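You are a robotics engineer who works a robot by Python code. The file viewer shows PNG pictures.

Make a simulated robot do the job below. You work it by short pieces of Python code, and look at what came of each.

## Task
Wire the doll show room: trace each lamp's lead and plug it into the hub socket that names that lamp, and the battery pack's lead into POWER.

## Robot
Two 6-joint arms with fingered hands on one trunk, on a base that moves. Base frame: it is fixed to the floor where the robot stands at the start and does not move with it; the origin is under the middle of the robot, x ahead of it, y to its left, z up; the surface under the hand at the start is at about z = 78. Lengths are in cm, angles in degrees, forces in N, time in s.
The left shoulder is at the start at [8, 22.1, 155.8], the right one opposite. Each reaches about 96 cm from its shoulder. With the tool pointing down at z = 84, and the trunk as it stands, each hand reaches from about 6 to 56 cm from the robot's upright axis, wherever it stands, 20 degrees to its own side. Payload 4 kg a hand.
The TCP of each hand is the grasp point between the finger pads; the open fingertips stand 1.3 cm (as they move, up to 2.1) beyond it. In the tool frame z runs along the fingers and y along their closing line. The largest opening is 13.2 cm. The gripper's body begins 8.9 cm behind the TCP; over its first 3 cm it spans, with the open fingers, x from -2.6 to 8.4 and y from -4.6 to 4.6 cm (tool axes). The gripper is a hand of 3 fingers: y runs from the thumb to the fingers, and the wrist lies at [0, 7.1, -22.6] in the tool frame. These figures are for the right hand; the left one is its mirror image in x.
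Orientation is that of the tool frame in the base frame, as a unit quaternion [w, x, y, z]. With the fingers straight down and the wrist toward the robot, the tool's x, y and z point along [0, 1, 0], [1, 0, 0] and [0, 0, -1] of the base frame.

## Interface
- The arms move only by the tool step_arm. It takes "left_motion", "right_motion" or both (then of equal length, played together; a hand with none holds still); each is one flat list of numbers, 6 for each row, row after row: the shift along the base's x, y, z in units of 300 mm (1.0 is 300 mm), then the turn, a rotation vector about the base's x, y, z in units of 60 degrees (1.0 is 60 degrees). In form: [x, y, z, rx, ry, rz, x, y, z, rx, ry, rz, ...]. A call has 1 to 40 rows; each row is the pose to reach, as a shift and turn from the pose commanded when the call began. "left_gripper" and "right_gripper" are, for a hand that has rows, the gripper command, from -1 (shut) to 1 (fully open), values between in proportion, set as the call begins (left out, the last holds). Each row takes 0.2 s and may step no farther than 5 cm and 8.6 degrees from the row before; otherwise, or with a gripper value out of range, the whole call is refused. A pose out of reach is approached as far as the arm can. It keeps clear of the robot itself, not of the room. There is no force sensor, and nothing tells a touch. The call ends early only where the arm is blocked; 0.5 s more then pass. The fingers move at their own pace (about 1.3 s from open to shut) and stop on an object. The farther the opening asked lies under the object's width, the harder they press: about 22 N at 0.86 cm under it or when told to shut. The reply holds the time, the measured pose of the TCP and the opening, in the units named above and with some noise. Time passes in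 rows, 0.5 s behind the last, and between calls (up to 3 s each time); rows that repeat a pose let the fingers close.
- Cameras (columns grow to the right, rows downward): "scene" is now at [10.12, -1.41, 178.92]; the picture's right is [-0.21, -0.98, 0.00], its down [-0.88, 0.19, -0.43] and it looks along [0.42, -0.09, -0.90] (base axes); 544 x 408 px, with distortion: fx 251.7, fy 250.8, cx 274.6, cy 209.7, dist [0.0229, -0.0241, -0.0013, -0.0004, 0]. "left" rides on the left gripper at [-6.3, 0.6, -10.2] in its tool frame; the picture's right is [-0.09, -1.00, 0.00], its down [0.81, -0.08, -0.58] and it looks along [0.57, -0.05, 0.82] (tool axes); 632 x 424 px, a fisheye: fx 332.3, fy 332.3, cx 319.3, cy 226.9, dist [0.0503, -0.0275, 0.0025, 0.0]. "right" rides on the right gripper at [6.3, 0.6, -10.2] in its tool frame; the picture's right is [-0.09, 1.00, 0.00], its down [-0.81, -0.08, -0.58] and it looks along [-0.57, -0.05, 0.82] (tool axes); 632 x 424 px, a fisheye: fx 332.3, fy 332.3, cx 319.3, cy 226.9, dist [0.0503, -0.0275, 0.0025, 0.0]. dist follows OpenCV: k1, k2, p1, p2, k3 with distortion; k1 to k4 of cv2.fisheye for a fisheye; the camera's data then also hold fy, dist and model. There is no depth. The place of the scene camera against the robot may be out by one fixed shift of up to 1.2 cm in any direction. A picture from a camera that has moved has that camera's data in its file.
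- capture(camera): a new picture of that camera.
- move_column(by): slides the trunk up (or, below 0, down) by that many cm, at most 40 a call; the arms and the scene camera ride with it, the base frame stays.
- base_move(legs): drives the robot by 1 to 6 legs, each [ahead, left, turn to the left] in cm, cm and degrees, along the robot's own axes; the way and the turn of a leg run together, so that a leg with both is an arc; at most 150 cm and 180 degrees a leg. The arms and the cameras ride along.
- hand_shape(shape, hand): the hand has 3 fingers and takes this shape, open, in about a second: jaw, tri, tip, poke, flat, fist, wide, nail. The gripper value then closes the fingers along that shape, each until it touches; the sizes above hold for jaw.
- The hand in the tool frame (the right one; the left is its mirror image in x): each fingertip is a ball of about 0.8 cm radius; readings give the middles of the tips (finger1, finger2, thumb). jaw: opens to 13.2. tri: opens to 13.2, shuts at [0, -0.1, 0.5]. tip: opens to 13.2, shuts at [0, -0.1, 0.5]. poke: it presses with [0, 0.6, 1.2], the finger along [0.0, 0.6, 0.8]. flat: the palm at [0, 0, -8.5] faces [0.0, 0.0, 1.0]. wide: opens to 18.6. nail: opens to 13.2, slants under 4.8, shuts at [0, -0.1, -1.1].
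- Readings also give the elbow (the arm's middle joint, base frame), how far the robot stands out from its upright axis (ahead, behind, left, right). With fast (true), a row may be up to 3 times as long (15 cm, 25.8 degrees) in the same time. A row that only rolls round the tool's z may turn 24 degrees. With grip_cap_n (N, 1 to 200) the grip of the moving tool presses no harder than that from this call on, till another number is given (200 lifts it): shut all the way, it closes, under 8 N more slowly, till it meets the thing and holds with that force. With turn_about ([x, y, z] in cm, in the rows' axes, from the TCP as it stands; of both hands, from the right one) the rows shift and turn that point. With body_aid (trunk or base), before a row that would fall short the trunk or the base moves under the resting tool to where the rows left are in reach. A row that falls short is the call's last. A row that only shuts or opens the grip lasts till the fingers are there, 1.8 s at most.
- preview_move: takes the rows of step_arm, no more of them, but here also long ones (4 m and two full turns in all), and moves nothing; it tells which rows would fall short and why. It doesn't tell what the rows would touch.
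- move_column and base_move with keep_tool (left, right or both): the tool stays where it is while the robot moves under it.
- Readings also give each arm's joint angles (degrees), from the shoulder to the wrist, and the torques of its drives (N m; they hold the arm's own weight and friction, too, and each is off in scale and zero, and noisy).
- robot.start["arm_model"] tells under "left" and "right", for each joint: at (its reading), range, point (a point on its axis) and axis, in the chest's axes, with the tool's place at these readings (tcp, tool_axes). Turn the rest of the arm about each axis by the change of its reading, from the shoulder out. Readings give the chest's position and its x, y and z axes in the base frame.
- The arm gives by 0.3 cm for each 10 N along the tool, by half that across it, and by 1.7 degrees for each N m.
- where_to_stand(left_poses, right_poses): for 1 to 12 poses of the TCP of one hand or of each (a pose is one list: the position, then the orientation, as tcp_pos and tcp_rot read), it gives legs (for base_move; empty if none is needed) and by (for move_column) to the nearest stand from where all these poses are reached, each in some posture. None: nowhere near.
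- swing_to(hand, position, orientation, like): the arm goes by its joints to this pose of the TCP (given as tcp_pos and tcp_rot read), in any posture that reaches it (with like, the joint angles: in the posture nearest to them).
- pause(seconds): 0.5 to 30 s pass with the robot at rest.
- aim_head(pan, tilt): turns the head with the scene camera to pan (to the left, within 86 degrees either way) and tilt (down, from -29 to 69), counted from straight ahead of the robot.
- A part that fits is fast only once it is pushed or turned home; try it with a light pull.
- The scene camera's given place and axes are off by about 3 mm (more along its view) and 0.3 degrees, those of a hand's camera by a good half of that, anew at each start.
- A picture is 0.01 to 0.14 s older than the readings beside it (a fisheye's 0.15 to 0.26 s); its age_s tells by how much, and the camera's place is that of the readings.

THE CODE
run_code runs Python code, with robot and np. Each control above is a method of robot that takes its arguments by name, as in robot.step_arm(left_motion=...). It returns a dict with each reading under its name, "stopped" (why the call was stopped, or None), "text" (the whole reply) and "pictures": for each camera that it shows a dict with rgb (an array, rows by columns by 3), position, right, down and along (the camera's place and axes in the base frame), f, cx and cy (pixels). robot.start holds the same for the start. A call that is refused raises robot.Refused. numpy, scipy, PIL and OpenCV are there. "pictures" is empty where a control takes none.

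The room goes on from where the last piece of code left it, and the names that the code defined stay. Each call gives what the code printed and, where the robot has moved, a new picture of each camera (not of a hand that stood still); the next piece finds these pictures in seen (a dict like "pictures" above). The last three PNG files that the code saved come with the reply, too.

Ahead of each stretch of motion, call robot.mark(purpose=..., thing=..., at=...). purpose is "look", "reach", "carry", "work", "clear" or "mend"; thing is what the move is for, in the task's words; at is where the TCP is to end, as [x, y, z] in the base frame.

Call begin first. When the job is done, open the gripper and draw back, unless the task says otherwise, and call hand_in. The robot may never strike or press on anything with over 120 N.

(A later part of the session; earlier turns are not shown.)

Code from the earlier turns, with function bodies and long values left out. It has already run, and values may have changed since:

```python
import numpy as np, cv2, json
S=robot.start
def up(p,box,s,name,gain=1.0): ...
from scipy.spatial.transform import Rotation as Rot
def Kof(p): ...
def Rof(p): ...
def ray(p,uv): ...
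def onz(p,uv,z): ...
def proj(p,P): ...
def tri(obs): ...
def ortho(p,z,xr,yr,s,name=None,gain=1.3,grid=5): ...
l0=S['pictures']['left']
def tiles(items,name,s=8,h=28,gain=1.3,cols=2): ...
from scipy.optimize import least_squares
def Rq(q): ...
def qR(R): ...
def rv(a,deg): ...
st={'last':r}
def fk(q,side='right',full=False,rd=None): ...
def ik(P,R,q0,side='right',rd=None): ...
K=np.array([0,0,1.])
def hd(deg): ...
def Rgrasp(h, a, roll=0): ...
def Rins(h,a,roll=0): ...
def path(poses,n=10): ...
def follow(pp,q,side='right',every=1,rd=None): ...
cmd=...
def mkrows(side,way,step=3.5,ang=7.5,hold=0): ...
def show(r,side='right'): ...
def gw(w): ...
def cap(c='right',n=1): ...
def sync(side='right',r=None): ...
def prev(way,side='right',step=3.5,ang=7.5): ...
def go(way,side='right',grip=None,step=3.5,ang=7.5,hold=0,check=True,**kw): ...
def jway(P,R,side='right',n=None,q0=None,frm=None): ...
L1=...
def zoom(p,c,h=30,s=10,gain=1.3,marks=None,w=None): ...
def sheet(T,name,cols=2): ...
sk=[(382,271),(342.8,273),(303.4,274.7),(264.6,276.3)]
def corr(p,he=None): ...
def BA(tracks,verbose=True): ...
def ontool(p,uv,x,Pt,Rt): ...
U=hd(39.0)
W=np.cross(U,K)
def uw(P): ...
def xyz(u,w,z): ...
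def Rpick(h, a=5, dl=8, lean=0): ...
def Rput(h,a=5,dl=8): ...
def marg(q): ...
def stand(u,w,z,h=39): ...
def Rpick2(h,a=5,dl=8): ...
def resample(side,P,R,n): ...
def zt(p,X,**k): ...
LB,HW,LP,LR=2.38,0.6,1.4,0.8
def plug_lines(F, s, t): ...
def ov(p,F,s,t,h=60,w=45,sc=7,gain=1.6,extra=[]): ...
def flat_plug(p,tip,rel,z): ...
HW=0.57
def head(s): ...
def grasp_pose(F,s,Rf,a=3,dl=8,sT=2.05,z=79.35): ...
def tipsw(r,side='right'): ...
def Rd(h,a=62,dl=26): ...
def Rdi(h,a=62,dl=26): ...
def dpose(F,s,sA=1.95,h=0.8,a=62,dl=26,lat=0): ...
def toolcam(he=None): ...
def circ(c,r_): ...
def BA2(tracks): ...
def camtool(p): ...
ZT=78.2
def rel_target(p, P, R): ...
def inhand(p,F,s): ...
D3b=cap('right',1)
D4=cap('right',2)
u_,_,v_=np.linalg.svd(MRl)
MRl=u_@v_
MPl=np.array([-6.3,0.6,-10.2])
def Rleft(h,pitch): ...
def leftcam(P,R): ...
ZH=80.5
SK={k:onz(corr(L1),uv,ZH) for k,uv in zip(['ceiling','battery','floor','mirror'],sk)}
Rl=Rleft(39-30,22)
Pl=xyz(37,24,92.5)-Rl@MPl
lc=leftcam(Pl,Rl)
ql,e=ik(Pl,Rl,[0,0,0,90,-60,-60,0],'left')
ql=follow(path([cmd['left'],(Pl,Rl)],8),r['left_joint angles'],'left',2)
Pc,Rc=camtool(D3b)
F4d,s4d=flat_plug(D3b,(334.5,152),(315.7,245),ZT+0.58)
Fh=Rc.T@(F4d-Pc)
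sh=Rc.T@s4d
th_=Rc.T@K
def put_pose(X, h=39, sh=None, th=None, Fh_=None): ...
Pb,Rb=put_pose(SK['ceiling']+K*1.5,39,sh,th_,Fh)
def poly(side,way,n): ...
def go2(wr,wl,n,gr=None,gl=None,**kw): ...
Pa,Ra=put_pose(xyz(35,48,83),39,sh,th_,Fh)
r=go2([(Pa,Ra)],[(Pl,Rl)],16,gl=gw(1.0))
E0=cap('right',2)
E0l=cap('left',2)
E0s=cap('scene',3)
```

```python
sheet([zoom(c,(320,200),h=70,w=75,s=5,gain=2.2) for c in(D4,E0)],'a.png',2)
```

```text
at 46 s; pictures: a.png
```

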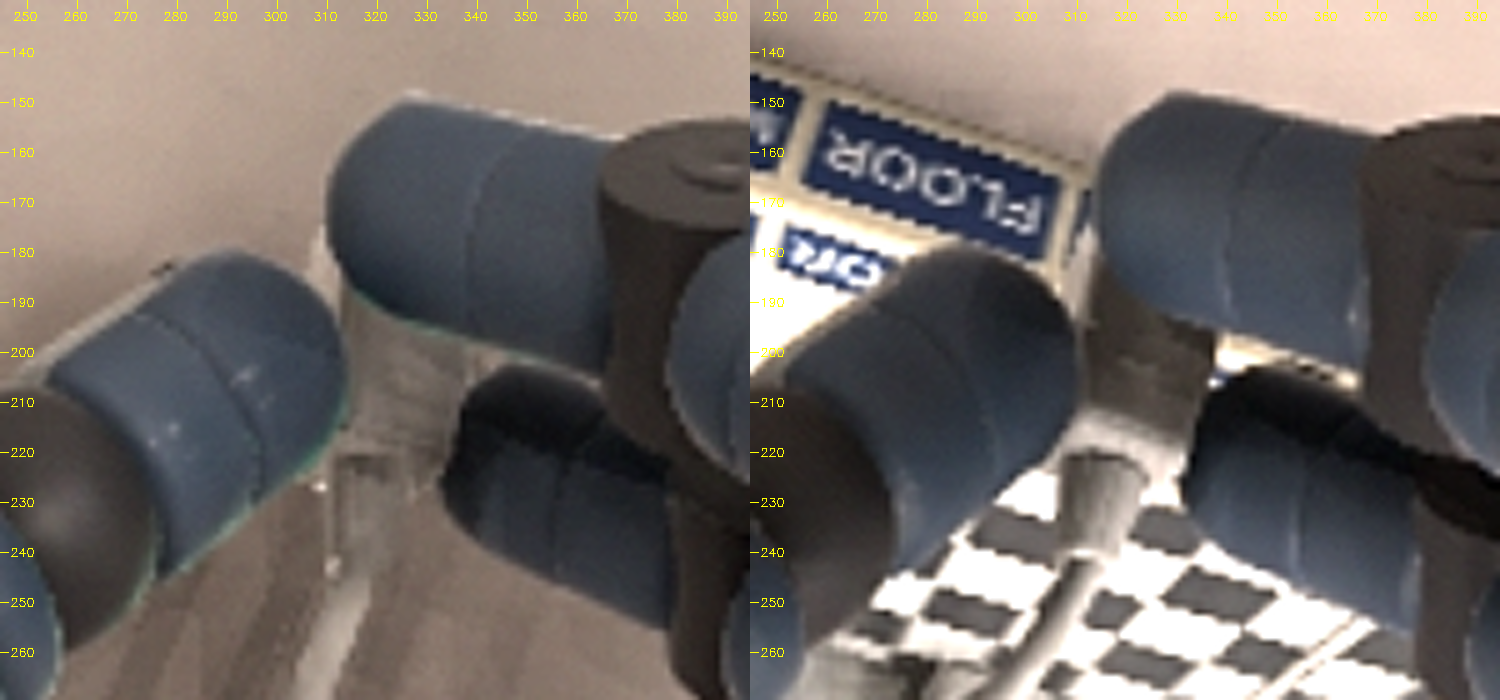

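```python
Pb,Rb=put_pose(SK['ceiling']+K*1.8,39,sh,th_,Fh)
r=go([(Pb,Rb)],step=1.8)
E1=cap('right',2); E1l=cap('left',4)
sheet([zoom(E1l,(515,100),h=70,w=75,s=8,gain=1.6)],'a.png',1)
sheet([zoom(E1,(320,180),h=100,w=150,s=4,gain=1.8)],'b.png',1)
```

```text
t 47.6 stopped None tcp [60.97 -5.56 85.7 ] err [-0.09 -0.11 -0.11] rot err [0.19 0.16 0.13] w 0.49
 tips [[1.24, 0.75, 0.37], [-1.23, 1.2, 0.53], [0.03, -1.13, 0.4]] q [-23.8, 10.7, 0.0, 81.5, -54.7, -72.4, -74.4] tq [-0.41, 13.57, -0.45, 8.69, -0.64, 0.37, -0.01] chest [6.09, -37.0, 142.79]
at 48 s; pictures: scene, right, a.png, b.png
```

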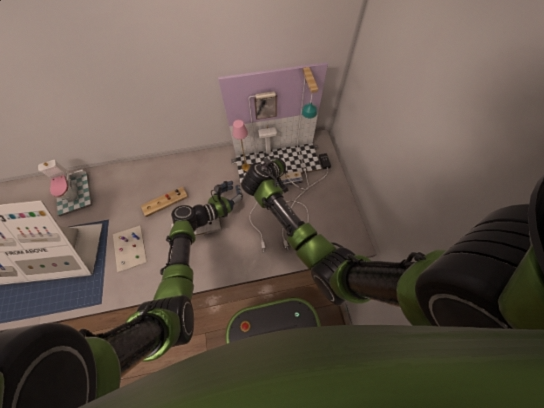

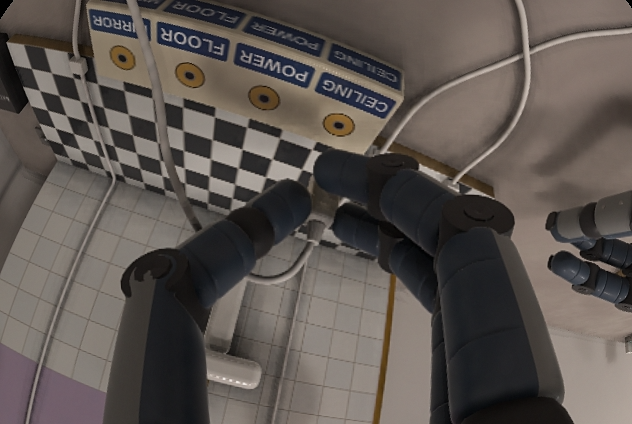

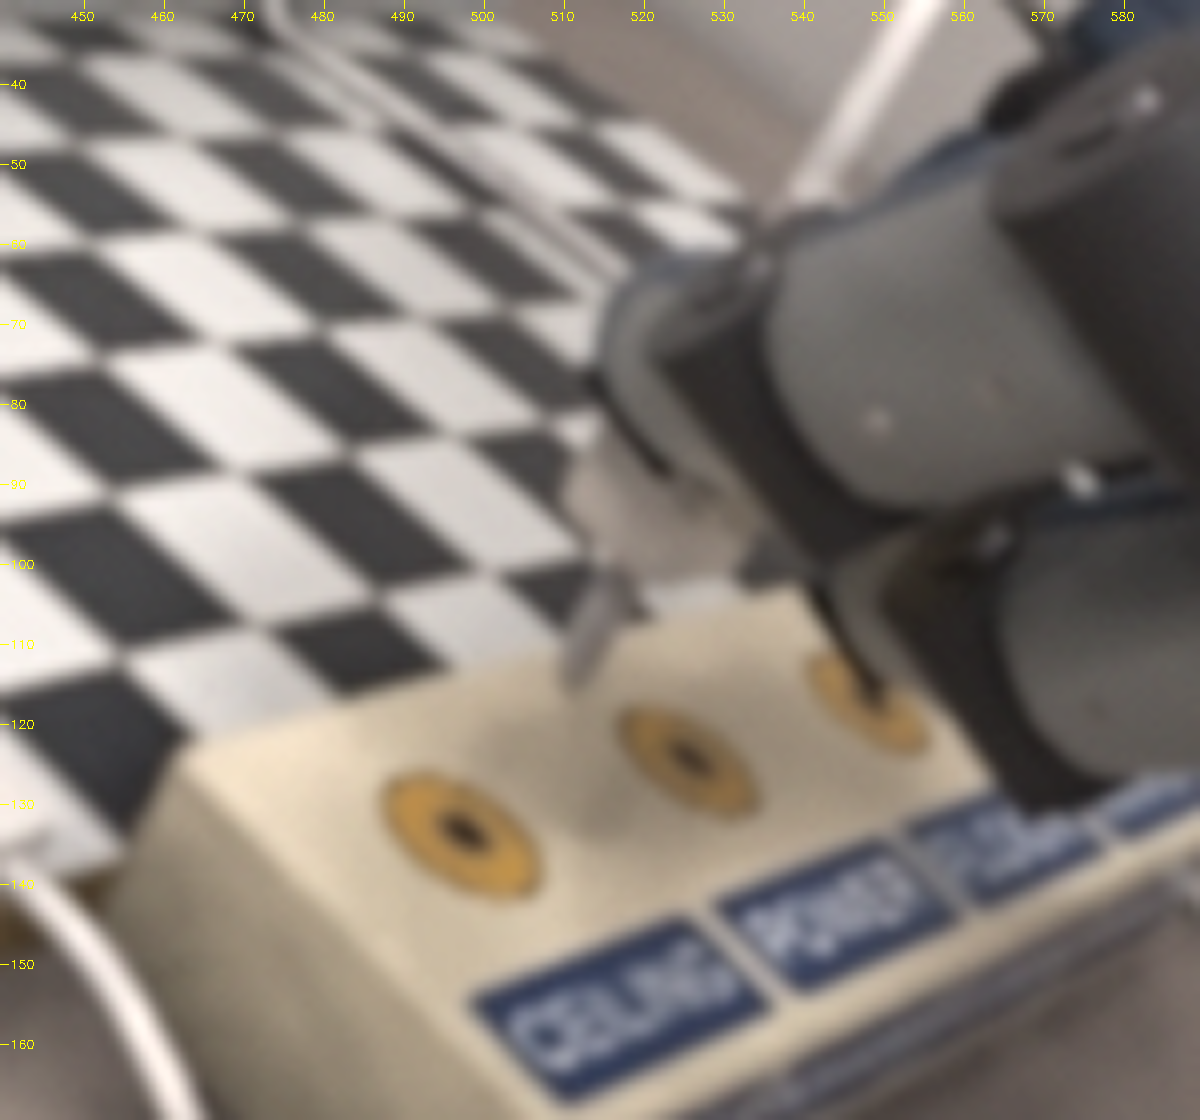

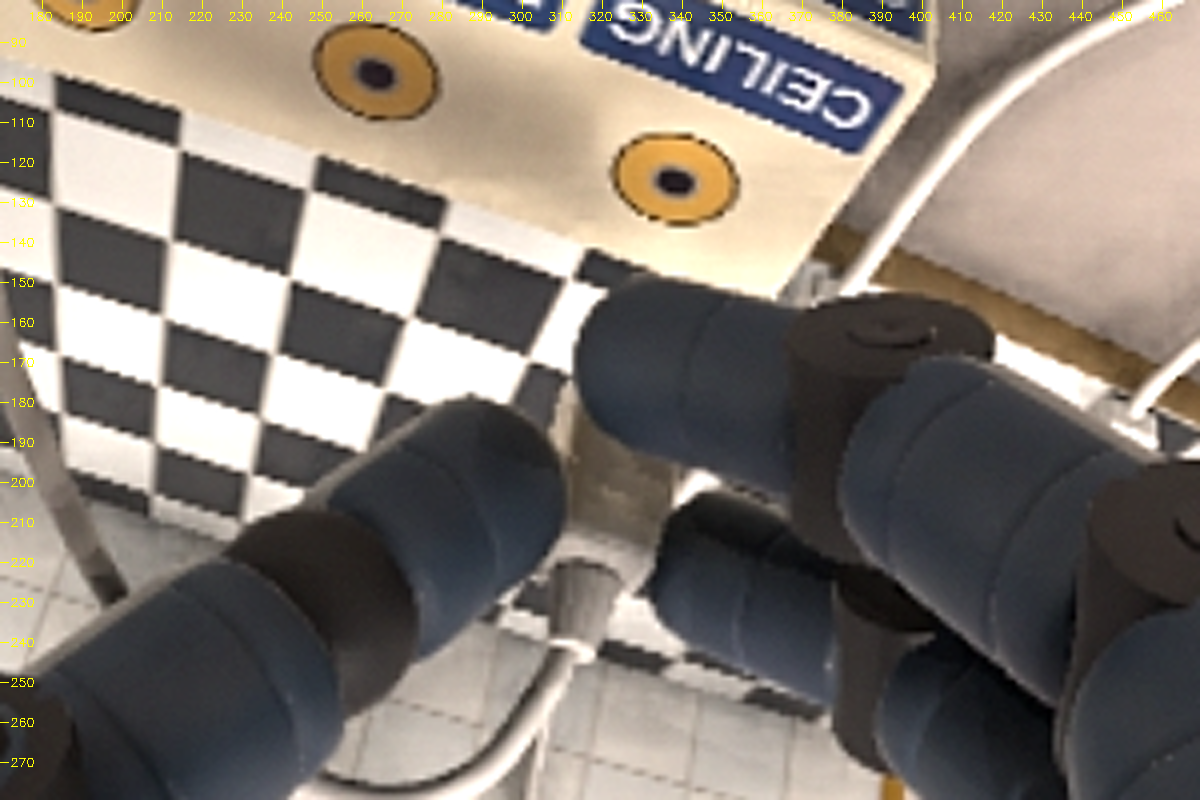

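```python
def blob(p,uv,rad=4.5,it=4):
    g=p['rgb'].astype(float)[...,0]; c=np.array(uv,float)
    for i in range(it):
        x0,y0=int(round(c[0])),int(round(c[1])); R_=int(rad)+2
        ys,xs=np.mgrid[y0-R_:y0+R_+1,x0-R_:x0+R_+1]; a=g[ys.clip(0,423),xs.clip(0,631)]; m=np.hypot(xs-c[0],ys-c[1])<=rad
        lo,hi=a[m].min(),np.percentile(a[m],75); w=np.clip((lo+0.6*(hi-lo))-a,0,None)*m
        c=np.array([(w*xs).sum(),(w*ys).sum()])/w.sum()
    return c
names=['ceiling','battery','floor','mirror']
obsL1=[blob(L1,x,3.5) for x in sk]
obsE1=[blob(E1,x,6) for x in[(338.3,124.7),(263.7,98),(190,75),(122,58)]]
obsE0l=[blob(E0l,x,3.5) for x in[(497.5,133.5),(526,124),(549,116.5),(567,110.5)]]
print(obsL1,obsE1,obsE0l,sep='\n')
for i in range(4): print(uw(tri([(corr(L1),obsL1[i]),(corr(E1),obsE1[i])])[0]),tri([(corr(L1),obsL1[i]),(corr(E1),obsE1[i])])[1],uw(onz(corr(E1),obsE1[i],ZH)),uw(onz(E0l,obsE0l[i],ZH)))
sheet([zoom(E1,(250,70),h=70,w=165,s=4,gain=1.4)],'a.png',1)
sheet([zoom(E0l,(530,140),h=55,w=75,s=8,gain=1.4)],'b.png',1)
```

```text
[array([382.13, 271.08]), array([342.84, 273.22]), array([303.38, 274.93]), array([264.53, 276.32])]
[array([338.27, 125.1 ]), array([263.67,  98.23]), array([189.08,  75.31]), array([121.87,  58.  ])]
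[array([498.07, 132.85]), array([526.4, 123.5]), array([549.01, 116.05]), array([567.12, 110.27])]
[44.6  42.37 80.94] [array([-0.3,  0.5]), array([ 1. , -0.6])] [45.08 42.3  80.5 ] [44.96 42.69 80.5 ]
[44.53 46.   81.01] [array([0. , 0.4]), array([ 0.2, -0.8])] [45.07 46.05 80.5 ] [44.97 46.45 80.5 ]
[44.71 49.66 80.82] [array([0. , 0.4]), array([ 0.3, -0.9])] [45.07 49.81 80.5 ] [45.   50.25 80.5 ]
[44.81 53.37 80.71] [array([0. , 0.4]), array([ 0.2, -0.8])] [45.07 53.55 80.5 ] [45.01 54.05 80.5 ]
at 48 s; pictures: a.png, b.png
```

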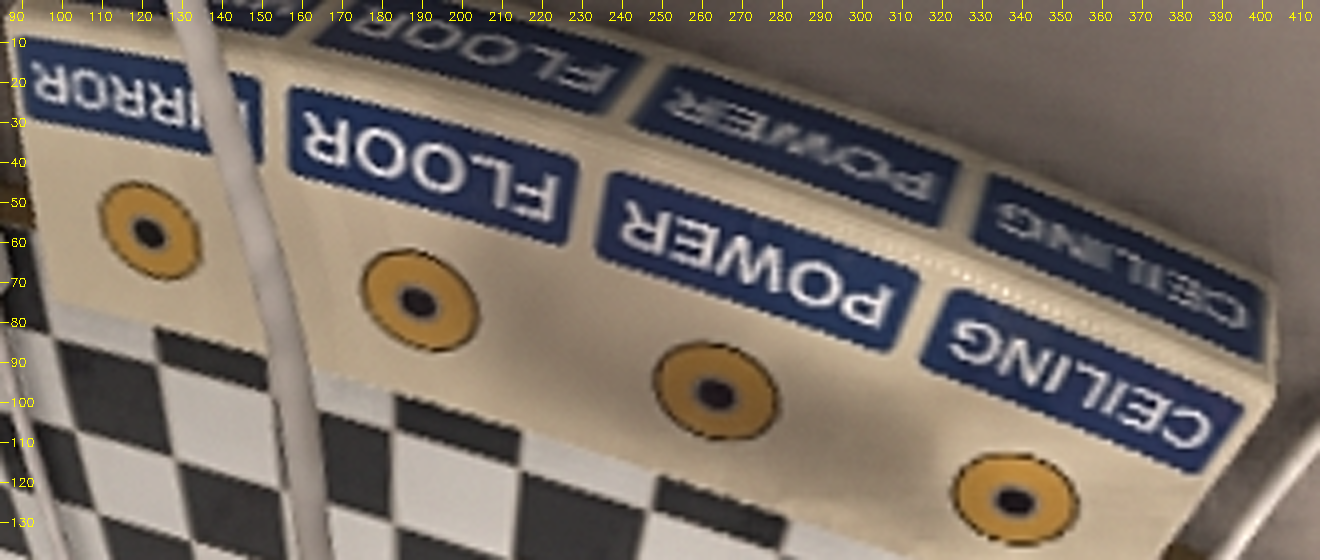

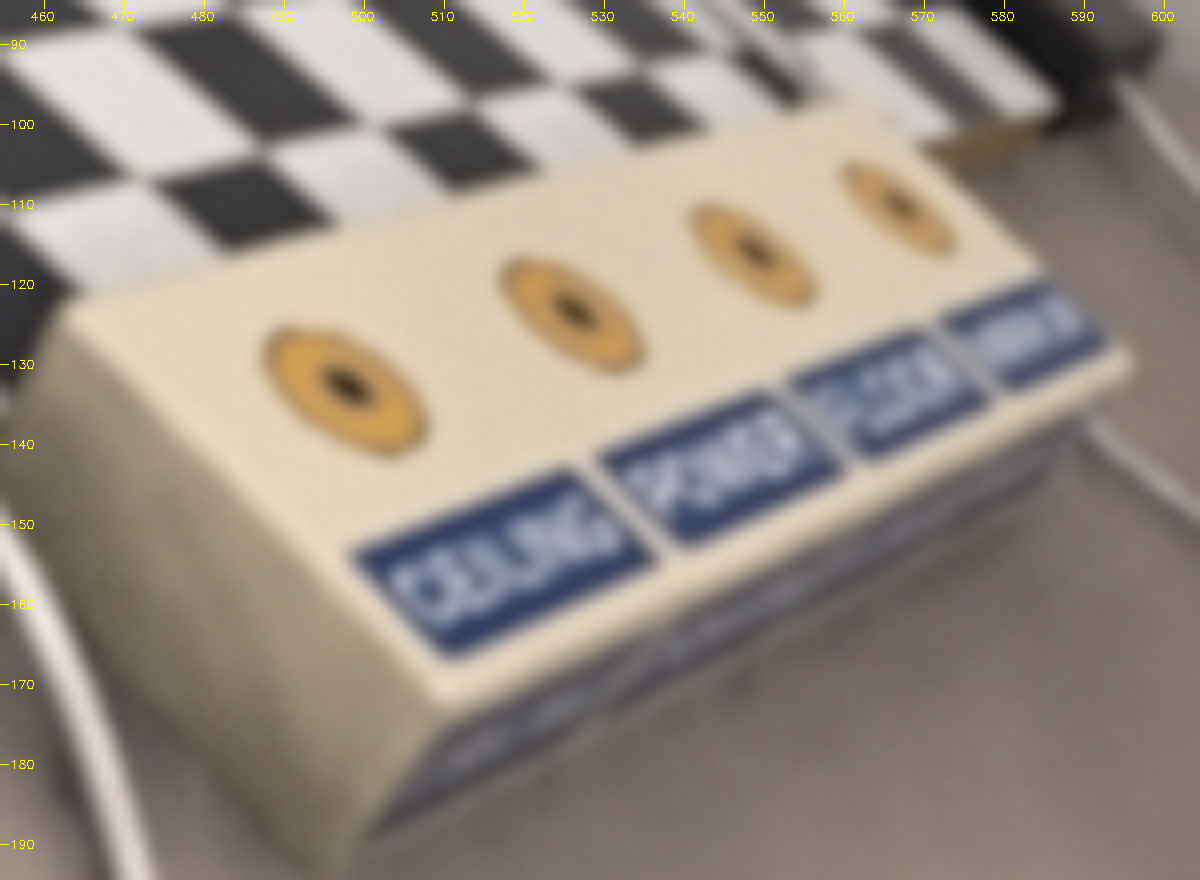

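```python
lab={'c_bl':((386,117.7),(498,154)),'c_fl':((396,100.5),(510.5,167)),'c_fr':((321,71.3),(537.5,155)),'c_br':((314,89.3),(526,142.5)),
     'p_bl':((307.5,88),(528.8,141.5)),'p_fl':((315,68),(540.5,153.5)),'p_fr':((237.5,42),(560.5,143.5)),'p_br':((232.5,61.5),(550.5,133)),
     'f_bl':((226.5,61),(552.5,132.3)),'f_fl':((229.3,40),(562.7,142.5)),'f_fr':((156.5,21),(579,134.5)),'f_br':((157,42.7),(570,125))}
for k,(a,b) in lab.items(): print(k,uw(onz(corr(E1),a,ZH)),uw(onz(E0l,b,ZH)))
SK={k:xyz(45.07,42.3+3.75*i,ZH) for i,k in enumerate(names)}
HP={k:onz(corr(E1),a,ZH) for k,(a,b) in lab.items()}; HP.update(SK)
def register(p,obs,sp=0.3,sr=0.3,show_=True):
    P=np.array([HP[k] for k in obs]); uv=np.array([obs[k] for k in obs]); w=np.array([[1/0.25] if k in SK else [1/0.7] for k in obs])
    s=least_squares(lambda x:np.r_[((proj(corr(p,x),P)-uv)*w).ravel(),x[:3]/sp,x[3:]/sr],np.zeros(6))
    g=corr(p,s.x)
    if show_: print('reg',s.x,'res',np.abs(proj(g,P)-uv).max().round(2))
    return g
gR=register(corr(E1),dict(zip(names,obsE1)))
gL=register(E0l,{**dict(zip(names,obsE0l)),**{k:b for k,(a,b) in lab.items()}},0.4,0.5)
def ptline(g,A,B,uv):
    a,b=proj(g,[A,B]); d=(b-a)/np.linalg.norm(b-a); e=np.array(uv)-a; return e[0]*d[1]-e[1]*d[0]
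def fitplug(gR,gL,o,X0,tdir):
    def unpack(x):
        s=K+U*x[3]+W*x[4]; s/=np.linalg.norm(s); t=tdir-s*(tdir@s); return x[:3],s,t/np.linalg.norm(t)
    def f(x):
        X,s,t=unpack(x); F=X+s*LP; E=F+s*(LB+LR); res=[]
        if 'Rrel' in o: res+=list((proj(gR,E)-o['Rrel'])/0.8)
        if 'Rtop' in o: res+=[ptline(gR,F+t*HW+s*0.8,F+t*HW+s*2,o['Rtop'])/0.8]
        if 'Rtip' in o: res+=list((proj(gR,X)-o['Rtip'])/0.8)
        if 'Ltip' in o: res+=list((proj(gL,X)-o['Ltip'])/0.6)
        if 'Lpin' in o: res+=[ptline(gL,X,F,o['Lpin'])/0.5]
        if 'Lrel' in o: res+=list((proj(gL,E)-o['Lrel'])/1.2)
        return np.r_[res,x[3]/0.3,x[4]/0.04]
    s_=least_squares(f,np.r_[X0,0,0]); X,s,t=unpack(s_.x); sd=np.sqrt(np.diag(np.linalg.inv(s_.jac.T@s_.jac)))
    print('tip',uw(X),'lean top to +u,+w deg',np.degrees(s_.x[3:]).round(1),'sd',sd[:3],np.degrees(sd[3:]),'res',s_.fun.round(1))
    return X,s,t
X,s_,t_=fitplug(gR,gL,dict(Rrel=(312.5,242.3),Rtop=(325,198),Ltip=(511,115.7),Lpin=(515.7,103.5),Lrel=(541,53)),SK['ceiling']+K*1.8,-U)
print('tip - socket',uw(X-SK['ceiling']))
def ovg(g,X,s,t,c,**k): return zoom(g,c,marks=[proj(g,l) for l in plug_lines(X+s*LP,s,t)],**k)
gL1=dict(gL); gL1['rgb']=E1l['rgb']
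sheet([ovg(gR,X,s_,t_,(322,190),h=70,w=50,s=7,gain=2),ovg(gL1,X,s_,t_,(520,90),h=70,w=50,s=7,gain=1.6)],'a.png',2)
```

```text
c_bl [43.54 40.54 80.5 ] [43.5  40.96 80.5 ]
c_fl [42.42 40.64 80.5 ] [42.38 40.98 80.5 ]
c_fr [42.5  44.07 80.5 ] [42.35 44.32 80.5 ]
c_br [43.55 44.04 80.5 ] [43.53 44.38 80.5 ]
p_bl [43.61 44.32 80.5 ] [43.52 44.76 80.5 ]
p_fl [42.45 44.36 80.5 ] [42.35 44.76 80.5 ]
p_fr [42.45 47.74 80.5 ] [42.4  48.08 80.5 ]
p_br [43.53 47.8  80.5 ] [43.52 48.13 80.5 ]
f_bl [43.6  48.07 80.5 ] [43.51 48.47 80.5 ]
f_fl [42.47 48.1  80.5 ] [42.4  48.48 80.5 ]
f_fr [42.45 51.5  80.5 ] [42.43 51.89 80.5 ]
f_br [43.63 51.48 80.5 ] [43.54 51.98 80.5 ]
reg [ 0.01 -0.    0.01  0.01 -0.   -0.03] res 0.1
reg [-0.4  -0.   -0.39 -0.37 -0.33  0.03] res 1.26
tip [44.95 42.34 82.16] lean top to +u,+w deg [3.3 0.2] sd [0.06 0.04 0.03] [0.9  1.01] res [-0.3 -0.3 -0.5 -0.7 -0.9  1.2 -0.8 -0.   0.2  0.1]
tip - socket [-0.12  0.04  1.66]
Traceback (most recent call last):
  File "code43", line 37, in <module>
    sheet([ovg(gR,X,s_,t_,(322,190),h=70,w=50,s=7,gain=2),ovg(gL1,X,s_,t_,(520,90),h=70,w=50,s=7,gain=1.6)],'a.png',2)
           ~~~^^^^^^^^^^^^^^^^^^^^^^^^^^^^^^^^^^^^^^^^^^^
TypeError: ovg() got multiple values for argument 's'
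at 48 s; pictures: none, as the robot has not moved
```

```python
def ovg(g,X,ax,t,c,**k): return zoom(g,c,marks=[proj(g,l) for l in plug_lines(X+ax*LP,ax,t)],**k)
def toolof(g):
    # tool pose from a registered right camera
    tc=toolcam(); R=Rof(g)@Rof(tc).T; return np.array(g['position'])-R@tc['position'],R
Pc,Rc=toolof(gR); tw=np.array(r['right_fingertips'])@Rc.T+Pc; Fw=X+s_*LP
print('tips in plug frame (s,t,lat)',np.c_[(tw-Fw)@s_,(tw-Fw)@t_,(tw-Fw)@np.cross(s_,t_)])
sheet([ovg(gR,X,s_,t_,(322,190),h=70,w=50,s=7,gain=2),ovg(gL1,X,s_,t_,(520,90),h=70,w=50,s=7,gain=1.6)],'b.png',2)
def shift(d,rot=None,about=None):
    P,R=cmd['right']
    if rot is None: return P+d,R
    return P+d+(rot@(-about)+about),rot@R
Rfix=rv(np.cross(s_,K),1.5)
r=go([shift(SK['ceiling']+K*0.35-X,Rfix,X-Pc)],step=0.5)
E2=cap('right',2); E2l=cap('left',4)
sheet([zoom(E2,(322,180),h=70,w=70,s=6,gain=2),zoom(E2l,(505,110),h=42,w=42,s=10,gain=1.6)],'a.png',2)
```

```text
tips in plug frame (s,t,lat) [[ 1.21  2.24  0.22]
 [ 2.11  0.44 -1.29]
 [ 2.19  0.59  1.36]]
t 48.6 stopped None tcp [61.09 -5.48 84.41] err [ 0.04 -0.08 -0.06] rot err [-0.13 -0.12  0.15] w 0.49
 tips [[1.24, 0.75, 0.37], [-1.23, 1.2, 0.53], [0.03, -1.13, 0.4]] q [-24.2, 10.4, 0.0, 79.1, -56.7, -70.6, -70.8] tq [-1.07, 12.94, 0.02, 8.02, -0.85, 0.23, 0.06] chest [6.09, -37.01, 142.79]
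at 49 s; pictures: scene, right, b.png, a.png
```

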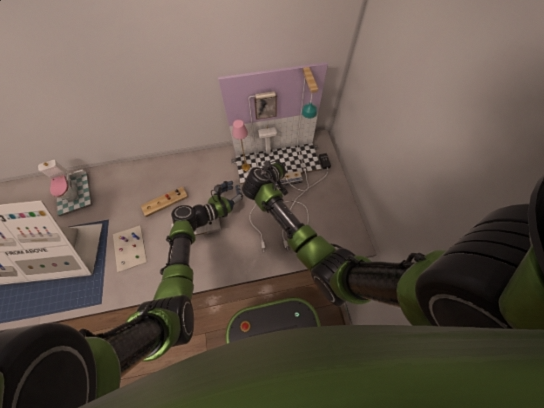

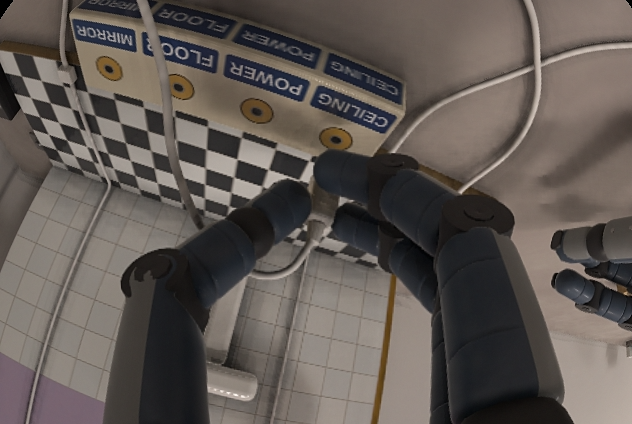

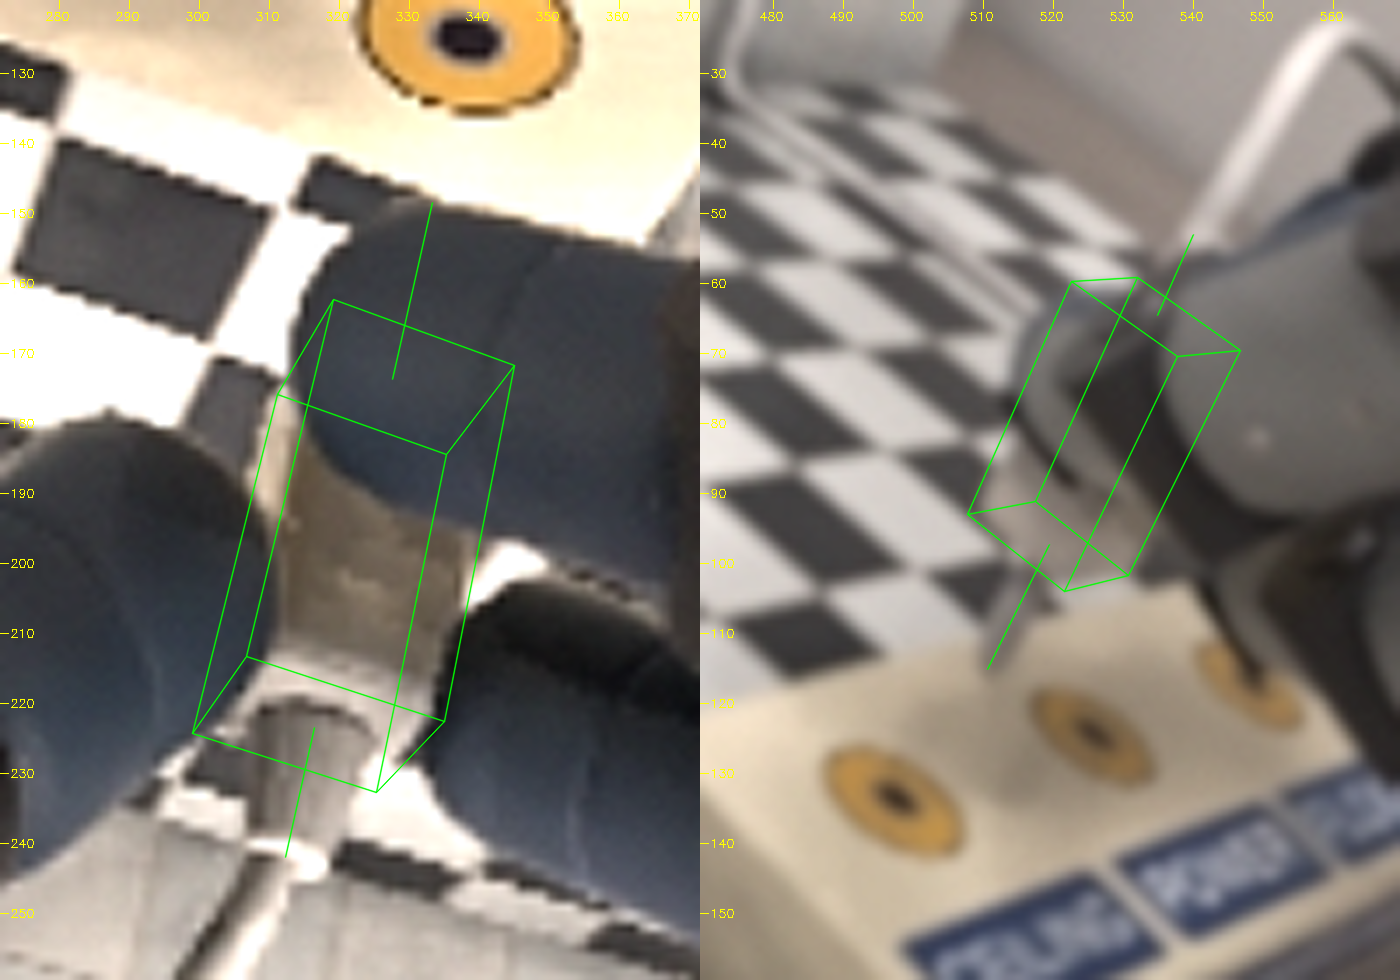

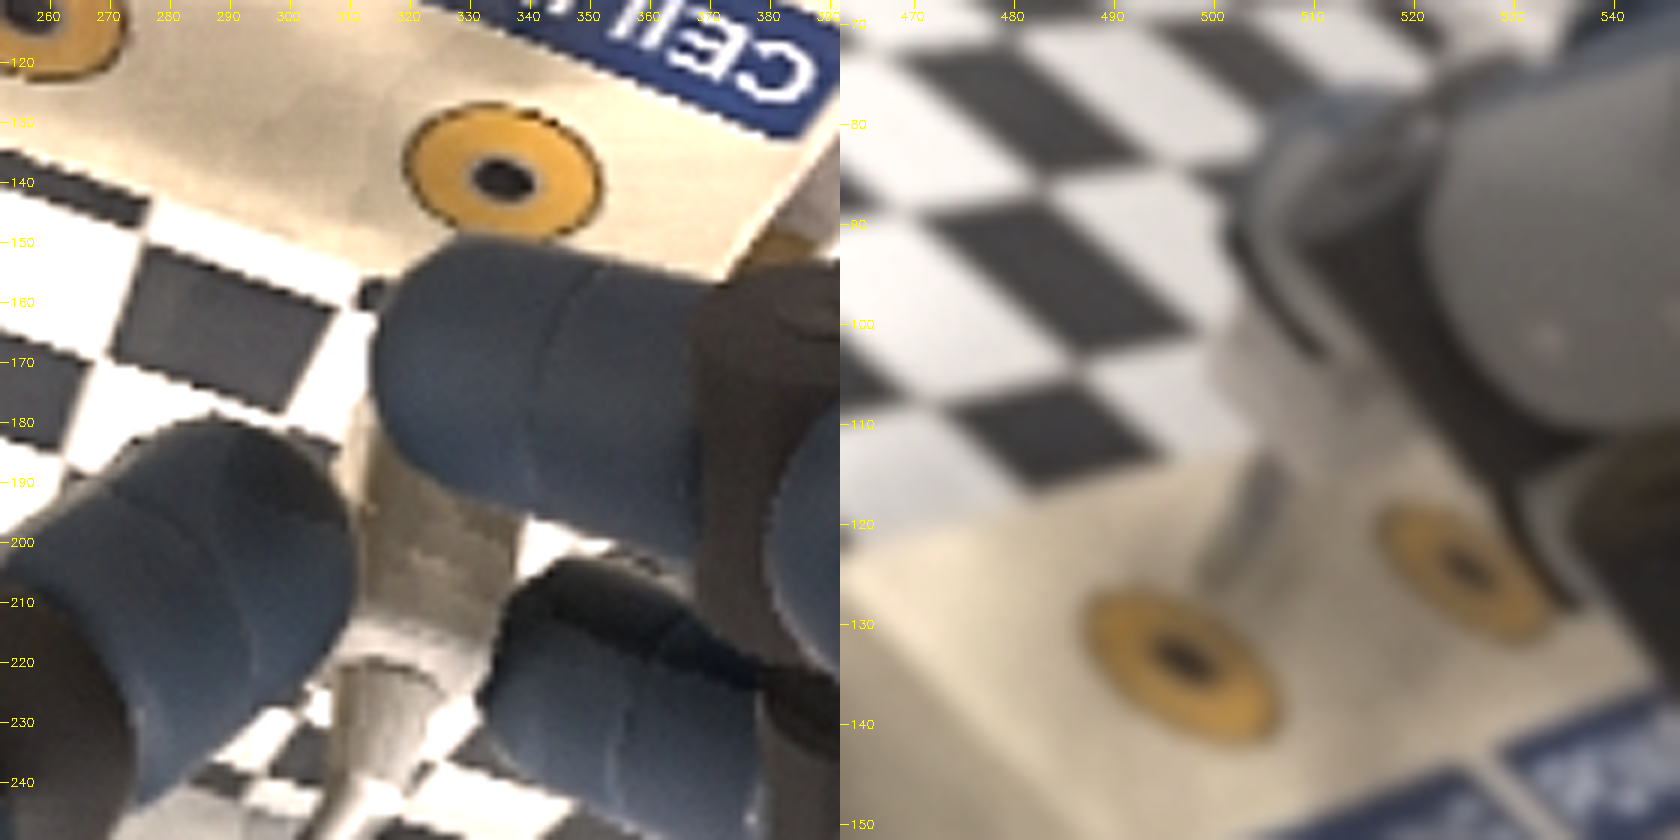

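```python
def regR(p,keys=names,rad=6,g0=None):
    g=corr(p); obs={}
    for k in keys:
        c=blob(p,proj(g,SK[k]),rad+3); obs[k]=blob(p,c,rad)
    print({k:v.round(1).tolist() for k,v in obs.items()})
    return register(g,obs,0.25,0.25)
def regL(p,g0,keys,sp=0.08,sr=0.15):
    g=dict(g0); g['rgb']=p['rgb']; obs={k:blob(p,proj(g,SK[k]),3.5) for k in keys}
    print({k:v.round(1).tolist() for k,v in obs.items()})
    return register(g,obs,sp,sr)
gR=regR(E2,['ceiling','battery','mirror']); gL2=regL(E2l,gL,['ceiling','battery'])
X,s_,t_=fitplug(gR,gL2,dict(Rrel=(312.5,242.3),Rtop=(325,198),Ltip=(499,127.3),Lpin=(504.3,115)),SK['ceiling']+K*.4,-U)
print('tip - socket',uw(X-SK['ceiling']))
sheet([ovg(gR,X,s_,t_,(322,180),h=70,w=70,s=6,gain=2),ovg(gL2,X,s_,t_,(505,110),h=42,w=42,s=10,gain=1.6)],'a.png',2)
```

```text
{'ceiling': [333.6, 158.2], 'battery': [255.9, 111.4], 'mirror': [108.5, 68.8]}
reg [ 0.25 -0.08  0.46  0.85 -0.35 -3.28] res 7.7
{'ceiling': [497.0, 133.5], 'battery': [525.4, 124.6]}
reg [ 0.02 -0.02 -0.04  0.07  0.09 -0.06] res 0.24
tip [45.46 42.55 80.72] lean top to +u,+w deg [-11.3  -3.9] sd [0.06 0.05 0.06] [1.26 1.19] res [ 0.5  1.5  1.6 -4.1 -0.8  3.8 -0.7 -1.7]
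tip - socket [0.39 0.25 0.22]
at 49 s; pictures: a.png
```

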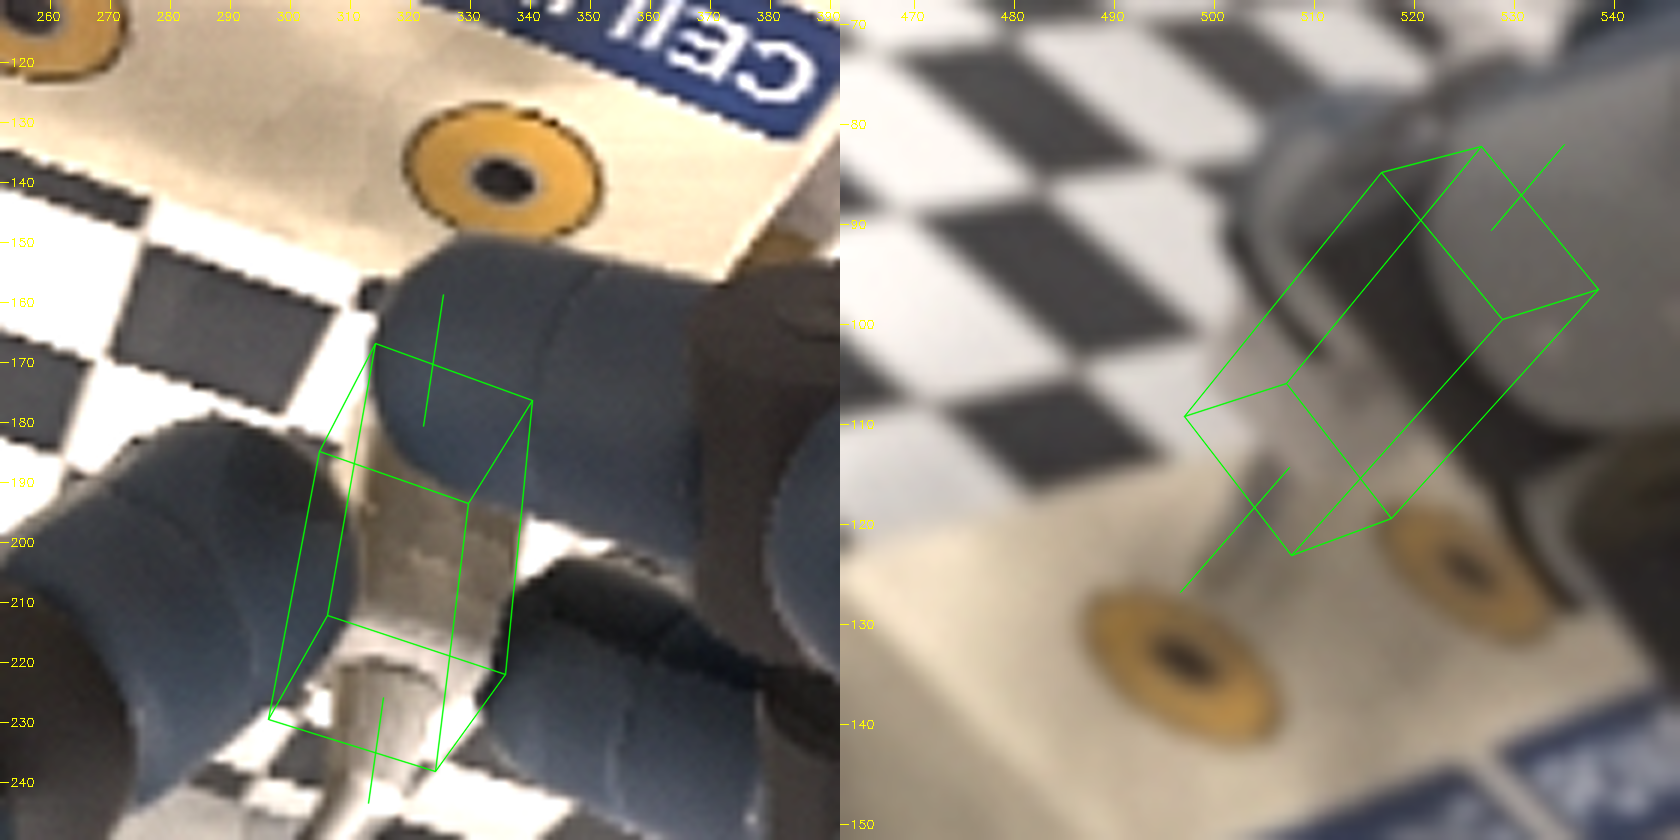

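```python
from scipy.ndimage import map_coordinates
def findsock(p,g,k,search=14):
    im=p['rgb'].astype(float); org=(im[...,0]-im[...,2])/(im.sum(2)+30); red=im[...,0]/ (im[...,0].mean())
    c0=proj(g,SK[k]); ring=proj(g,[SK[k]+0.5*hd(a) for a in range(0,360,20)])-c0; best=None
    for dy in range(-search,search+1):
        for dx in range(-search,search+1):
            c=c0+[dx,dy]; q=c+ring
            sc_=map_coordinates(org,[q[:,1],q[:,0]],order=1).mean()
            if best is None or sc_>best[0]: best=(sc_,c)
    rad=0.75*np.linalg.norm(ring,axis=1).mean()
    return blob(p,best[1],max(rad,3.2))
def regR(p,keys=names,g0=None):
    g=corr(p); obs={k:findsock(p,g,k) for k in keys}
    print({k:v.round(1).tolist() for k,v in obs.items()})
    return register(g,obs,0.25,0.25)
gR=regR(E2,['ceiling','battery','mirror'])
X,s_,t_=fitplug(gR,gL2,dict(Rrel=(312.5,242.3),Rtop=(325,198),Ltip=(499,127.3),Lpin=(504.3,115)),SK['ceiling']+K*.4,-U)
print('tip - socket',uw(X-SK['ceiling']))
sheet([ovg(gR,X,s_,t_,(322,180),h=70,w=70,s=6,gain=2),ovg(gL2,X,s_,t_,(505,110),h=42,w=42,s=10,gain=1.6)],'a.png',2)
```

```text
{'ceiling': [335.5, 139.6], 'battery': [256.0, 111.4], 'mirror': [108.5, 68.8]}
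reg [-0.04  0.34  0.07 -0.05 -0.17  0.06] res 0.17
tip [45.23 42.34 80.93] lean top to +u,+w deg [ 2.8 -1.3] sd [0.06 0.05 0.05] [1.67 1.24] res [-0.   0.3  0.2 -0.8  0.1  0.6  0.2 -0.6]
tip - socket [0.16 0.04 0.43]
at 49 s; pictures: a.png
```

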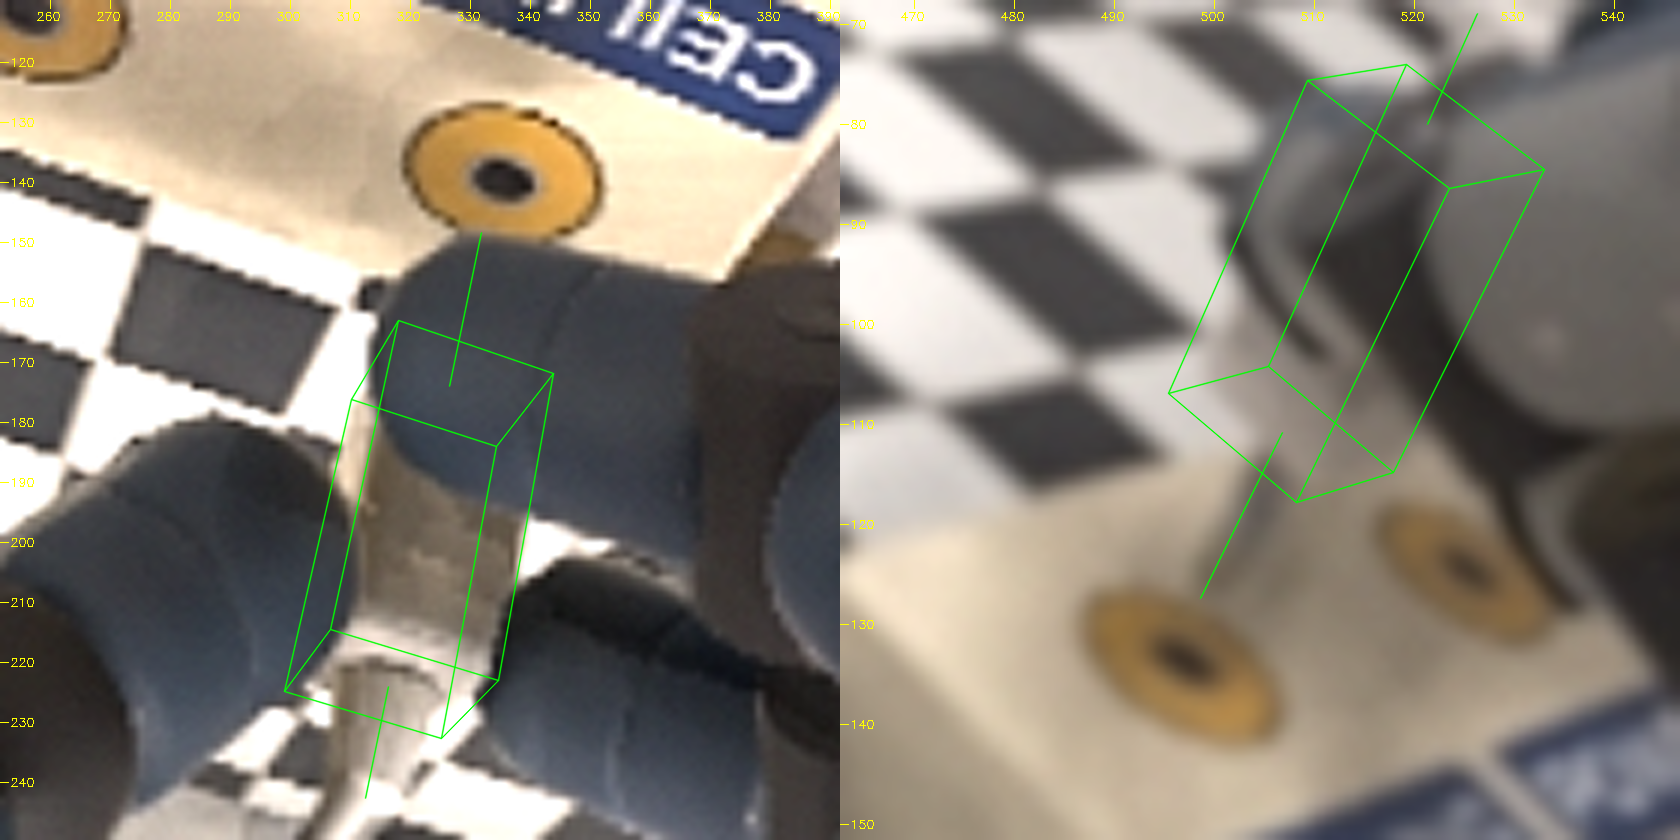

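```python
robot.mark(purpose='work',thing="ceiling lamp's plug into CEILING",at=[61.0,-5.5,82.6])
r=go([shift(xyz(-0.14,-0.03,-0.15)),shift(xyz(-0.14,-0.03,-0.38))])
E3=cap('right',2); E3l=cap('left',4)
sheet([zoom(E3,(322,180),h=70,w=70,s=6,gain=2),zoom(E3l,(505,115),h=35,w=35,s=12,gain=1.6)],'a.png',2)
```

```text
t 49.3 stopped None tcp [60.89 -5.4  84.08] err [-0.04  0.06 -0.01] rot err [ 0.05 -0.15  0.09] w 0.49
 tips [[1.24, 0.75, 0.37], [-1.23, 1.2, 0.53], [0.03, -1.13, 0.4]] q [-24.3, 10.3, 0.0, 78.7, -57.0, -70.3, -70.2] tq [-0.11, 13.44, -0.76, 8.54, -0.74, 0.22, 0.01] chest [6.08, -37.02, 142.79]
at 49 s; pictures: scene, right, a.png
```

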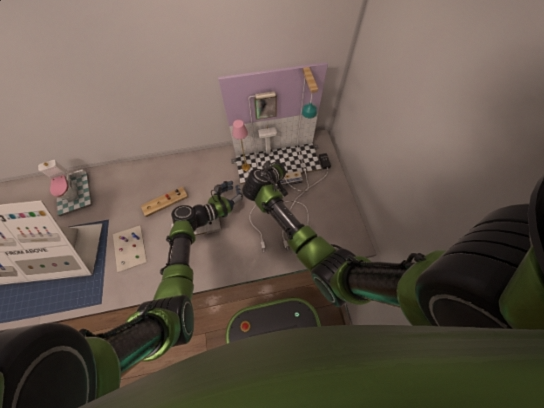

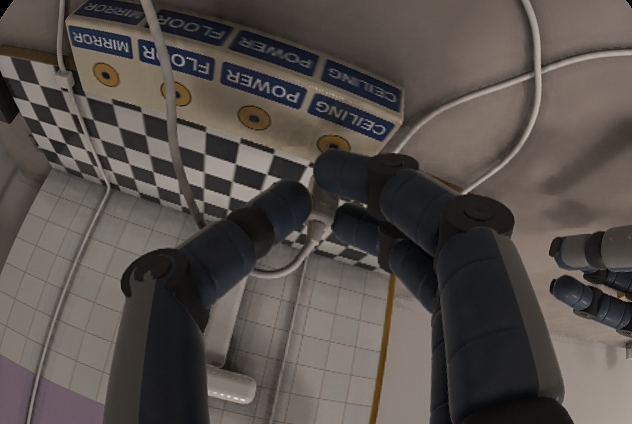

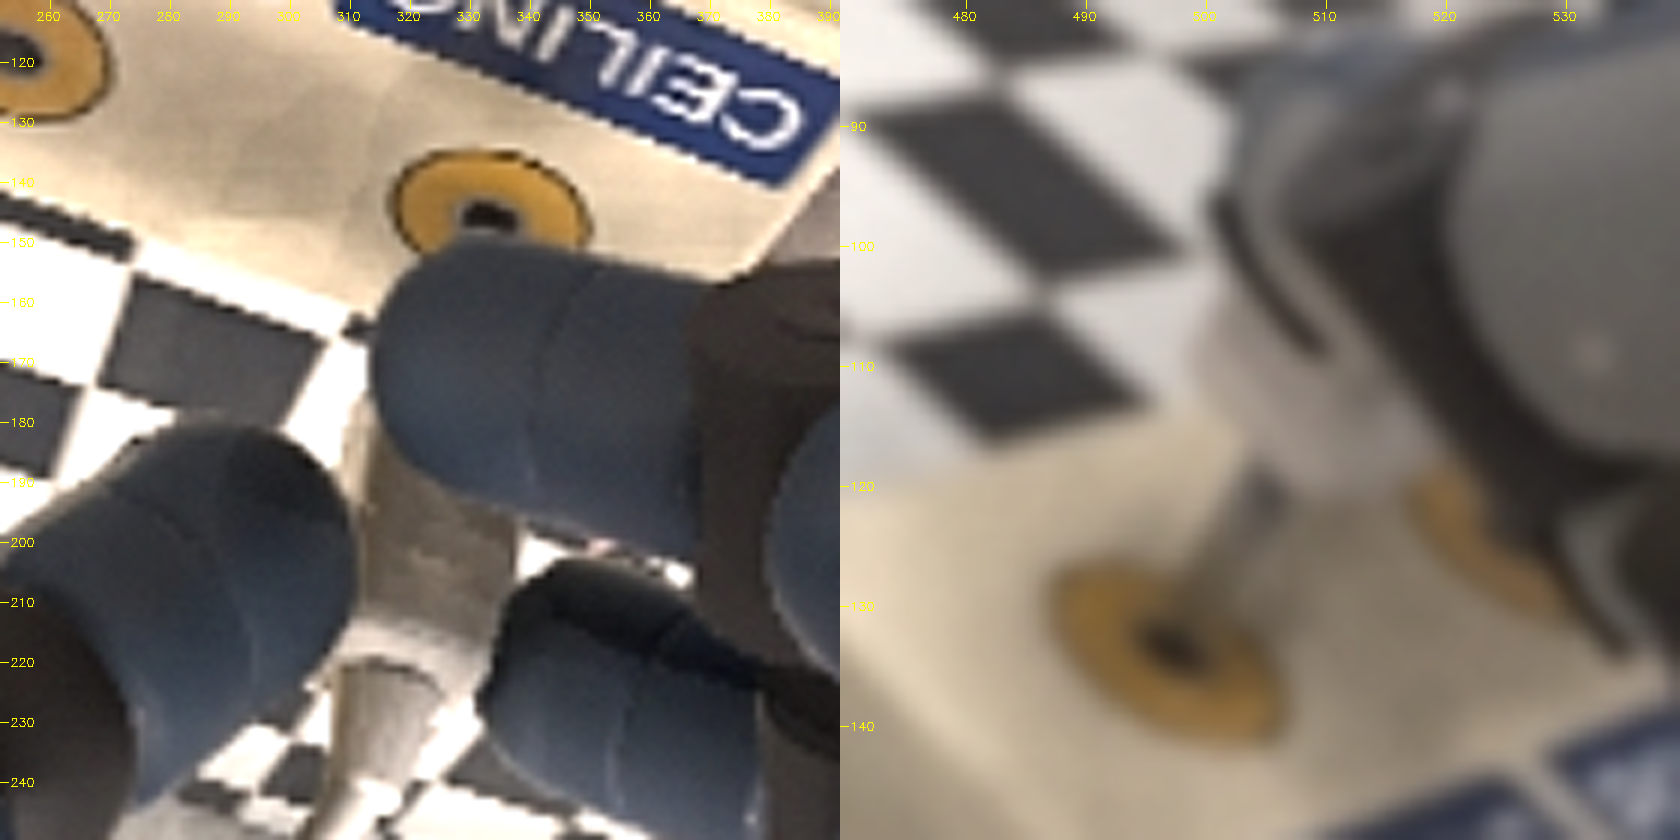

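```python
r=go([shift(K*-0.8)],step=0.2)
E4=cap('right',2); E4l=cap('left',4)
sheet([zoom(E4,(322,180),h=70,w=70,s=6,gain=2),zoom(E4l,(505,115),h=35,w=35,s=12,gain=1.6)],'a.png',2)
```

```text
t 50.4 stopped None tcp [60.86 -5.56 83.44] err [-0.07 -0.1   0.15] rot err [ 0.2  -0.18  0.11] w 0.5
 tips [[1.24, 0.75, 0.37], [-1.18, 1.16, 0.6], [0.03, -1.13, 0.4]] q [-24.2, 10.4, 0.0, 77.2, -57.4, -69.5, -69.0] tq [-0.04, 12.24, -0.05, 7.03, -0.46, 0.13, 0.0] chest [6.05, -37.04, 142.79]
at 50 s; pictures: scene, right, a.png
```

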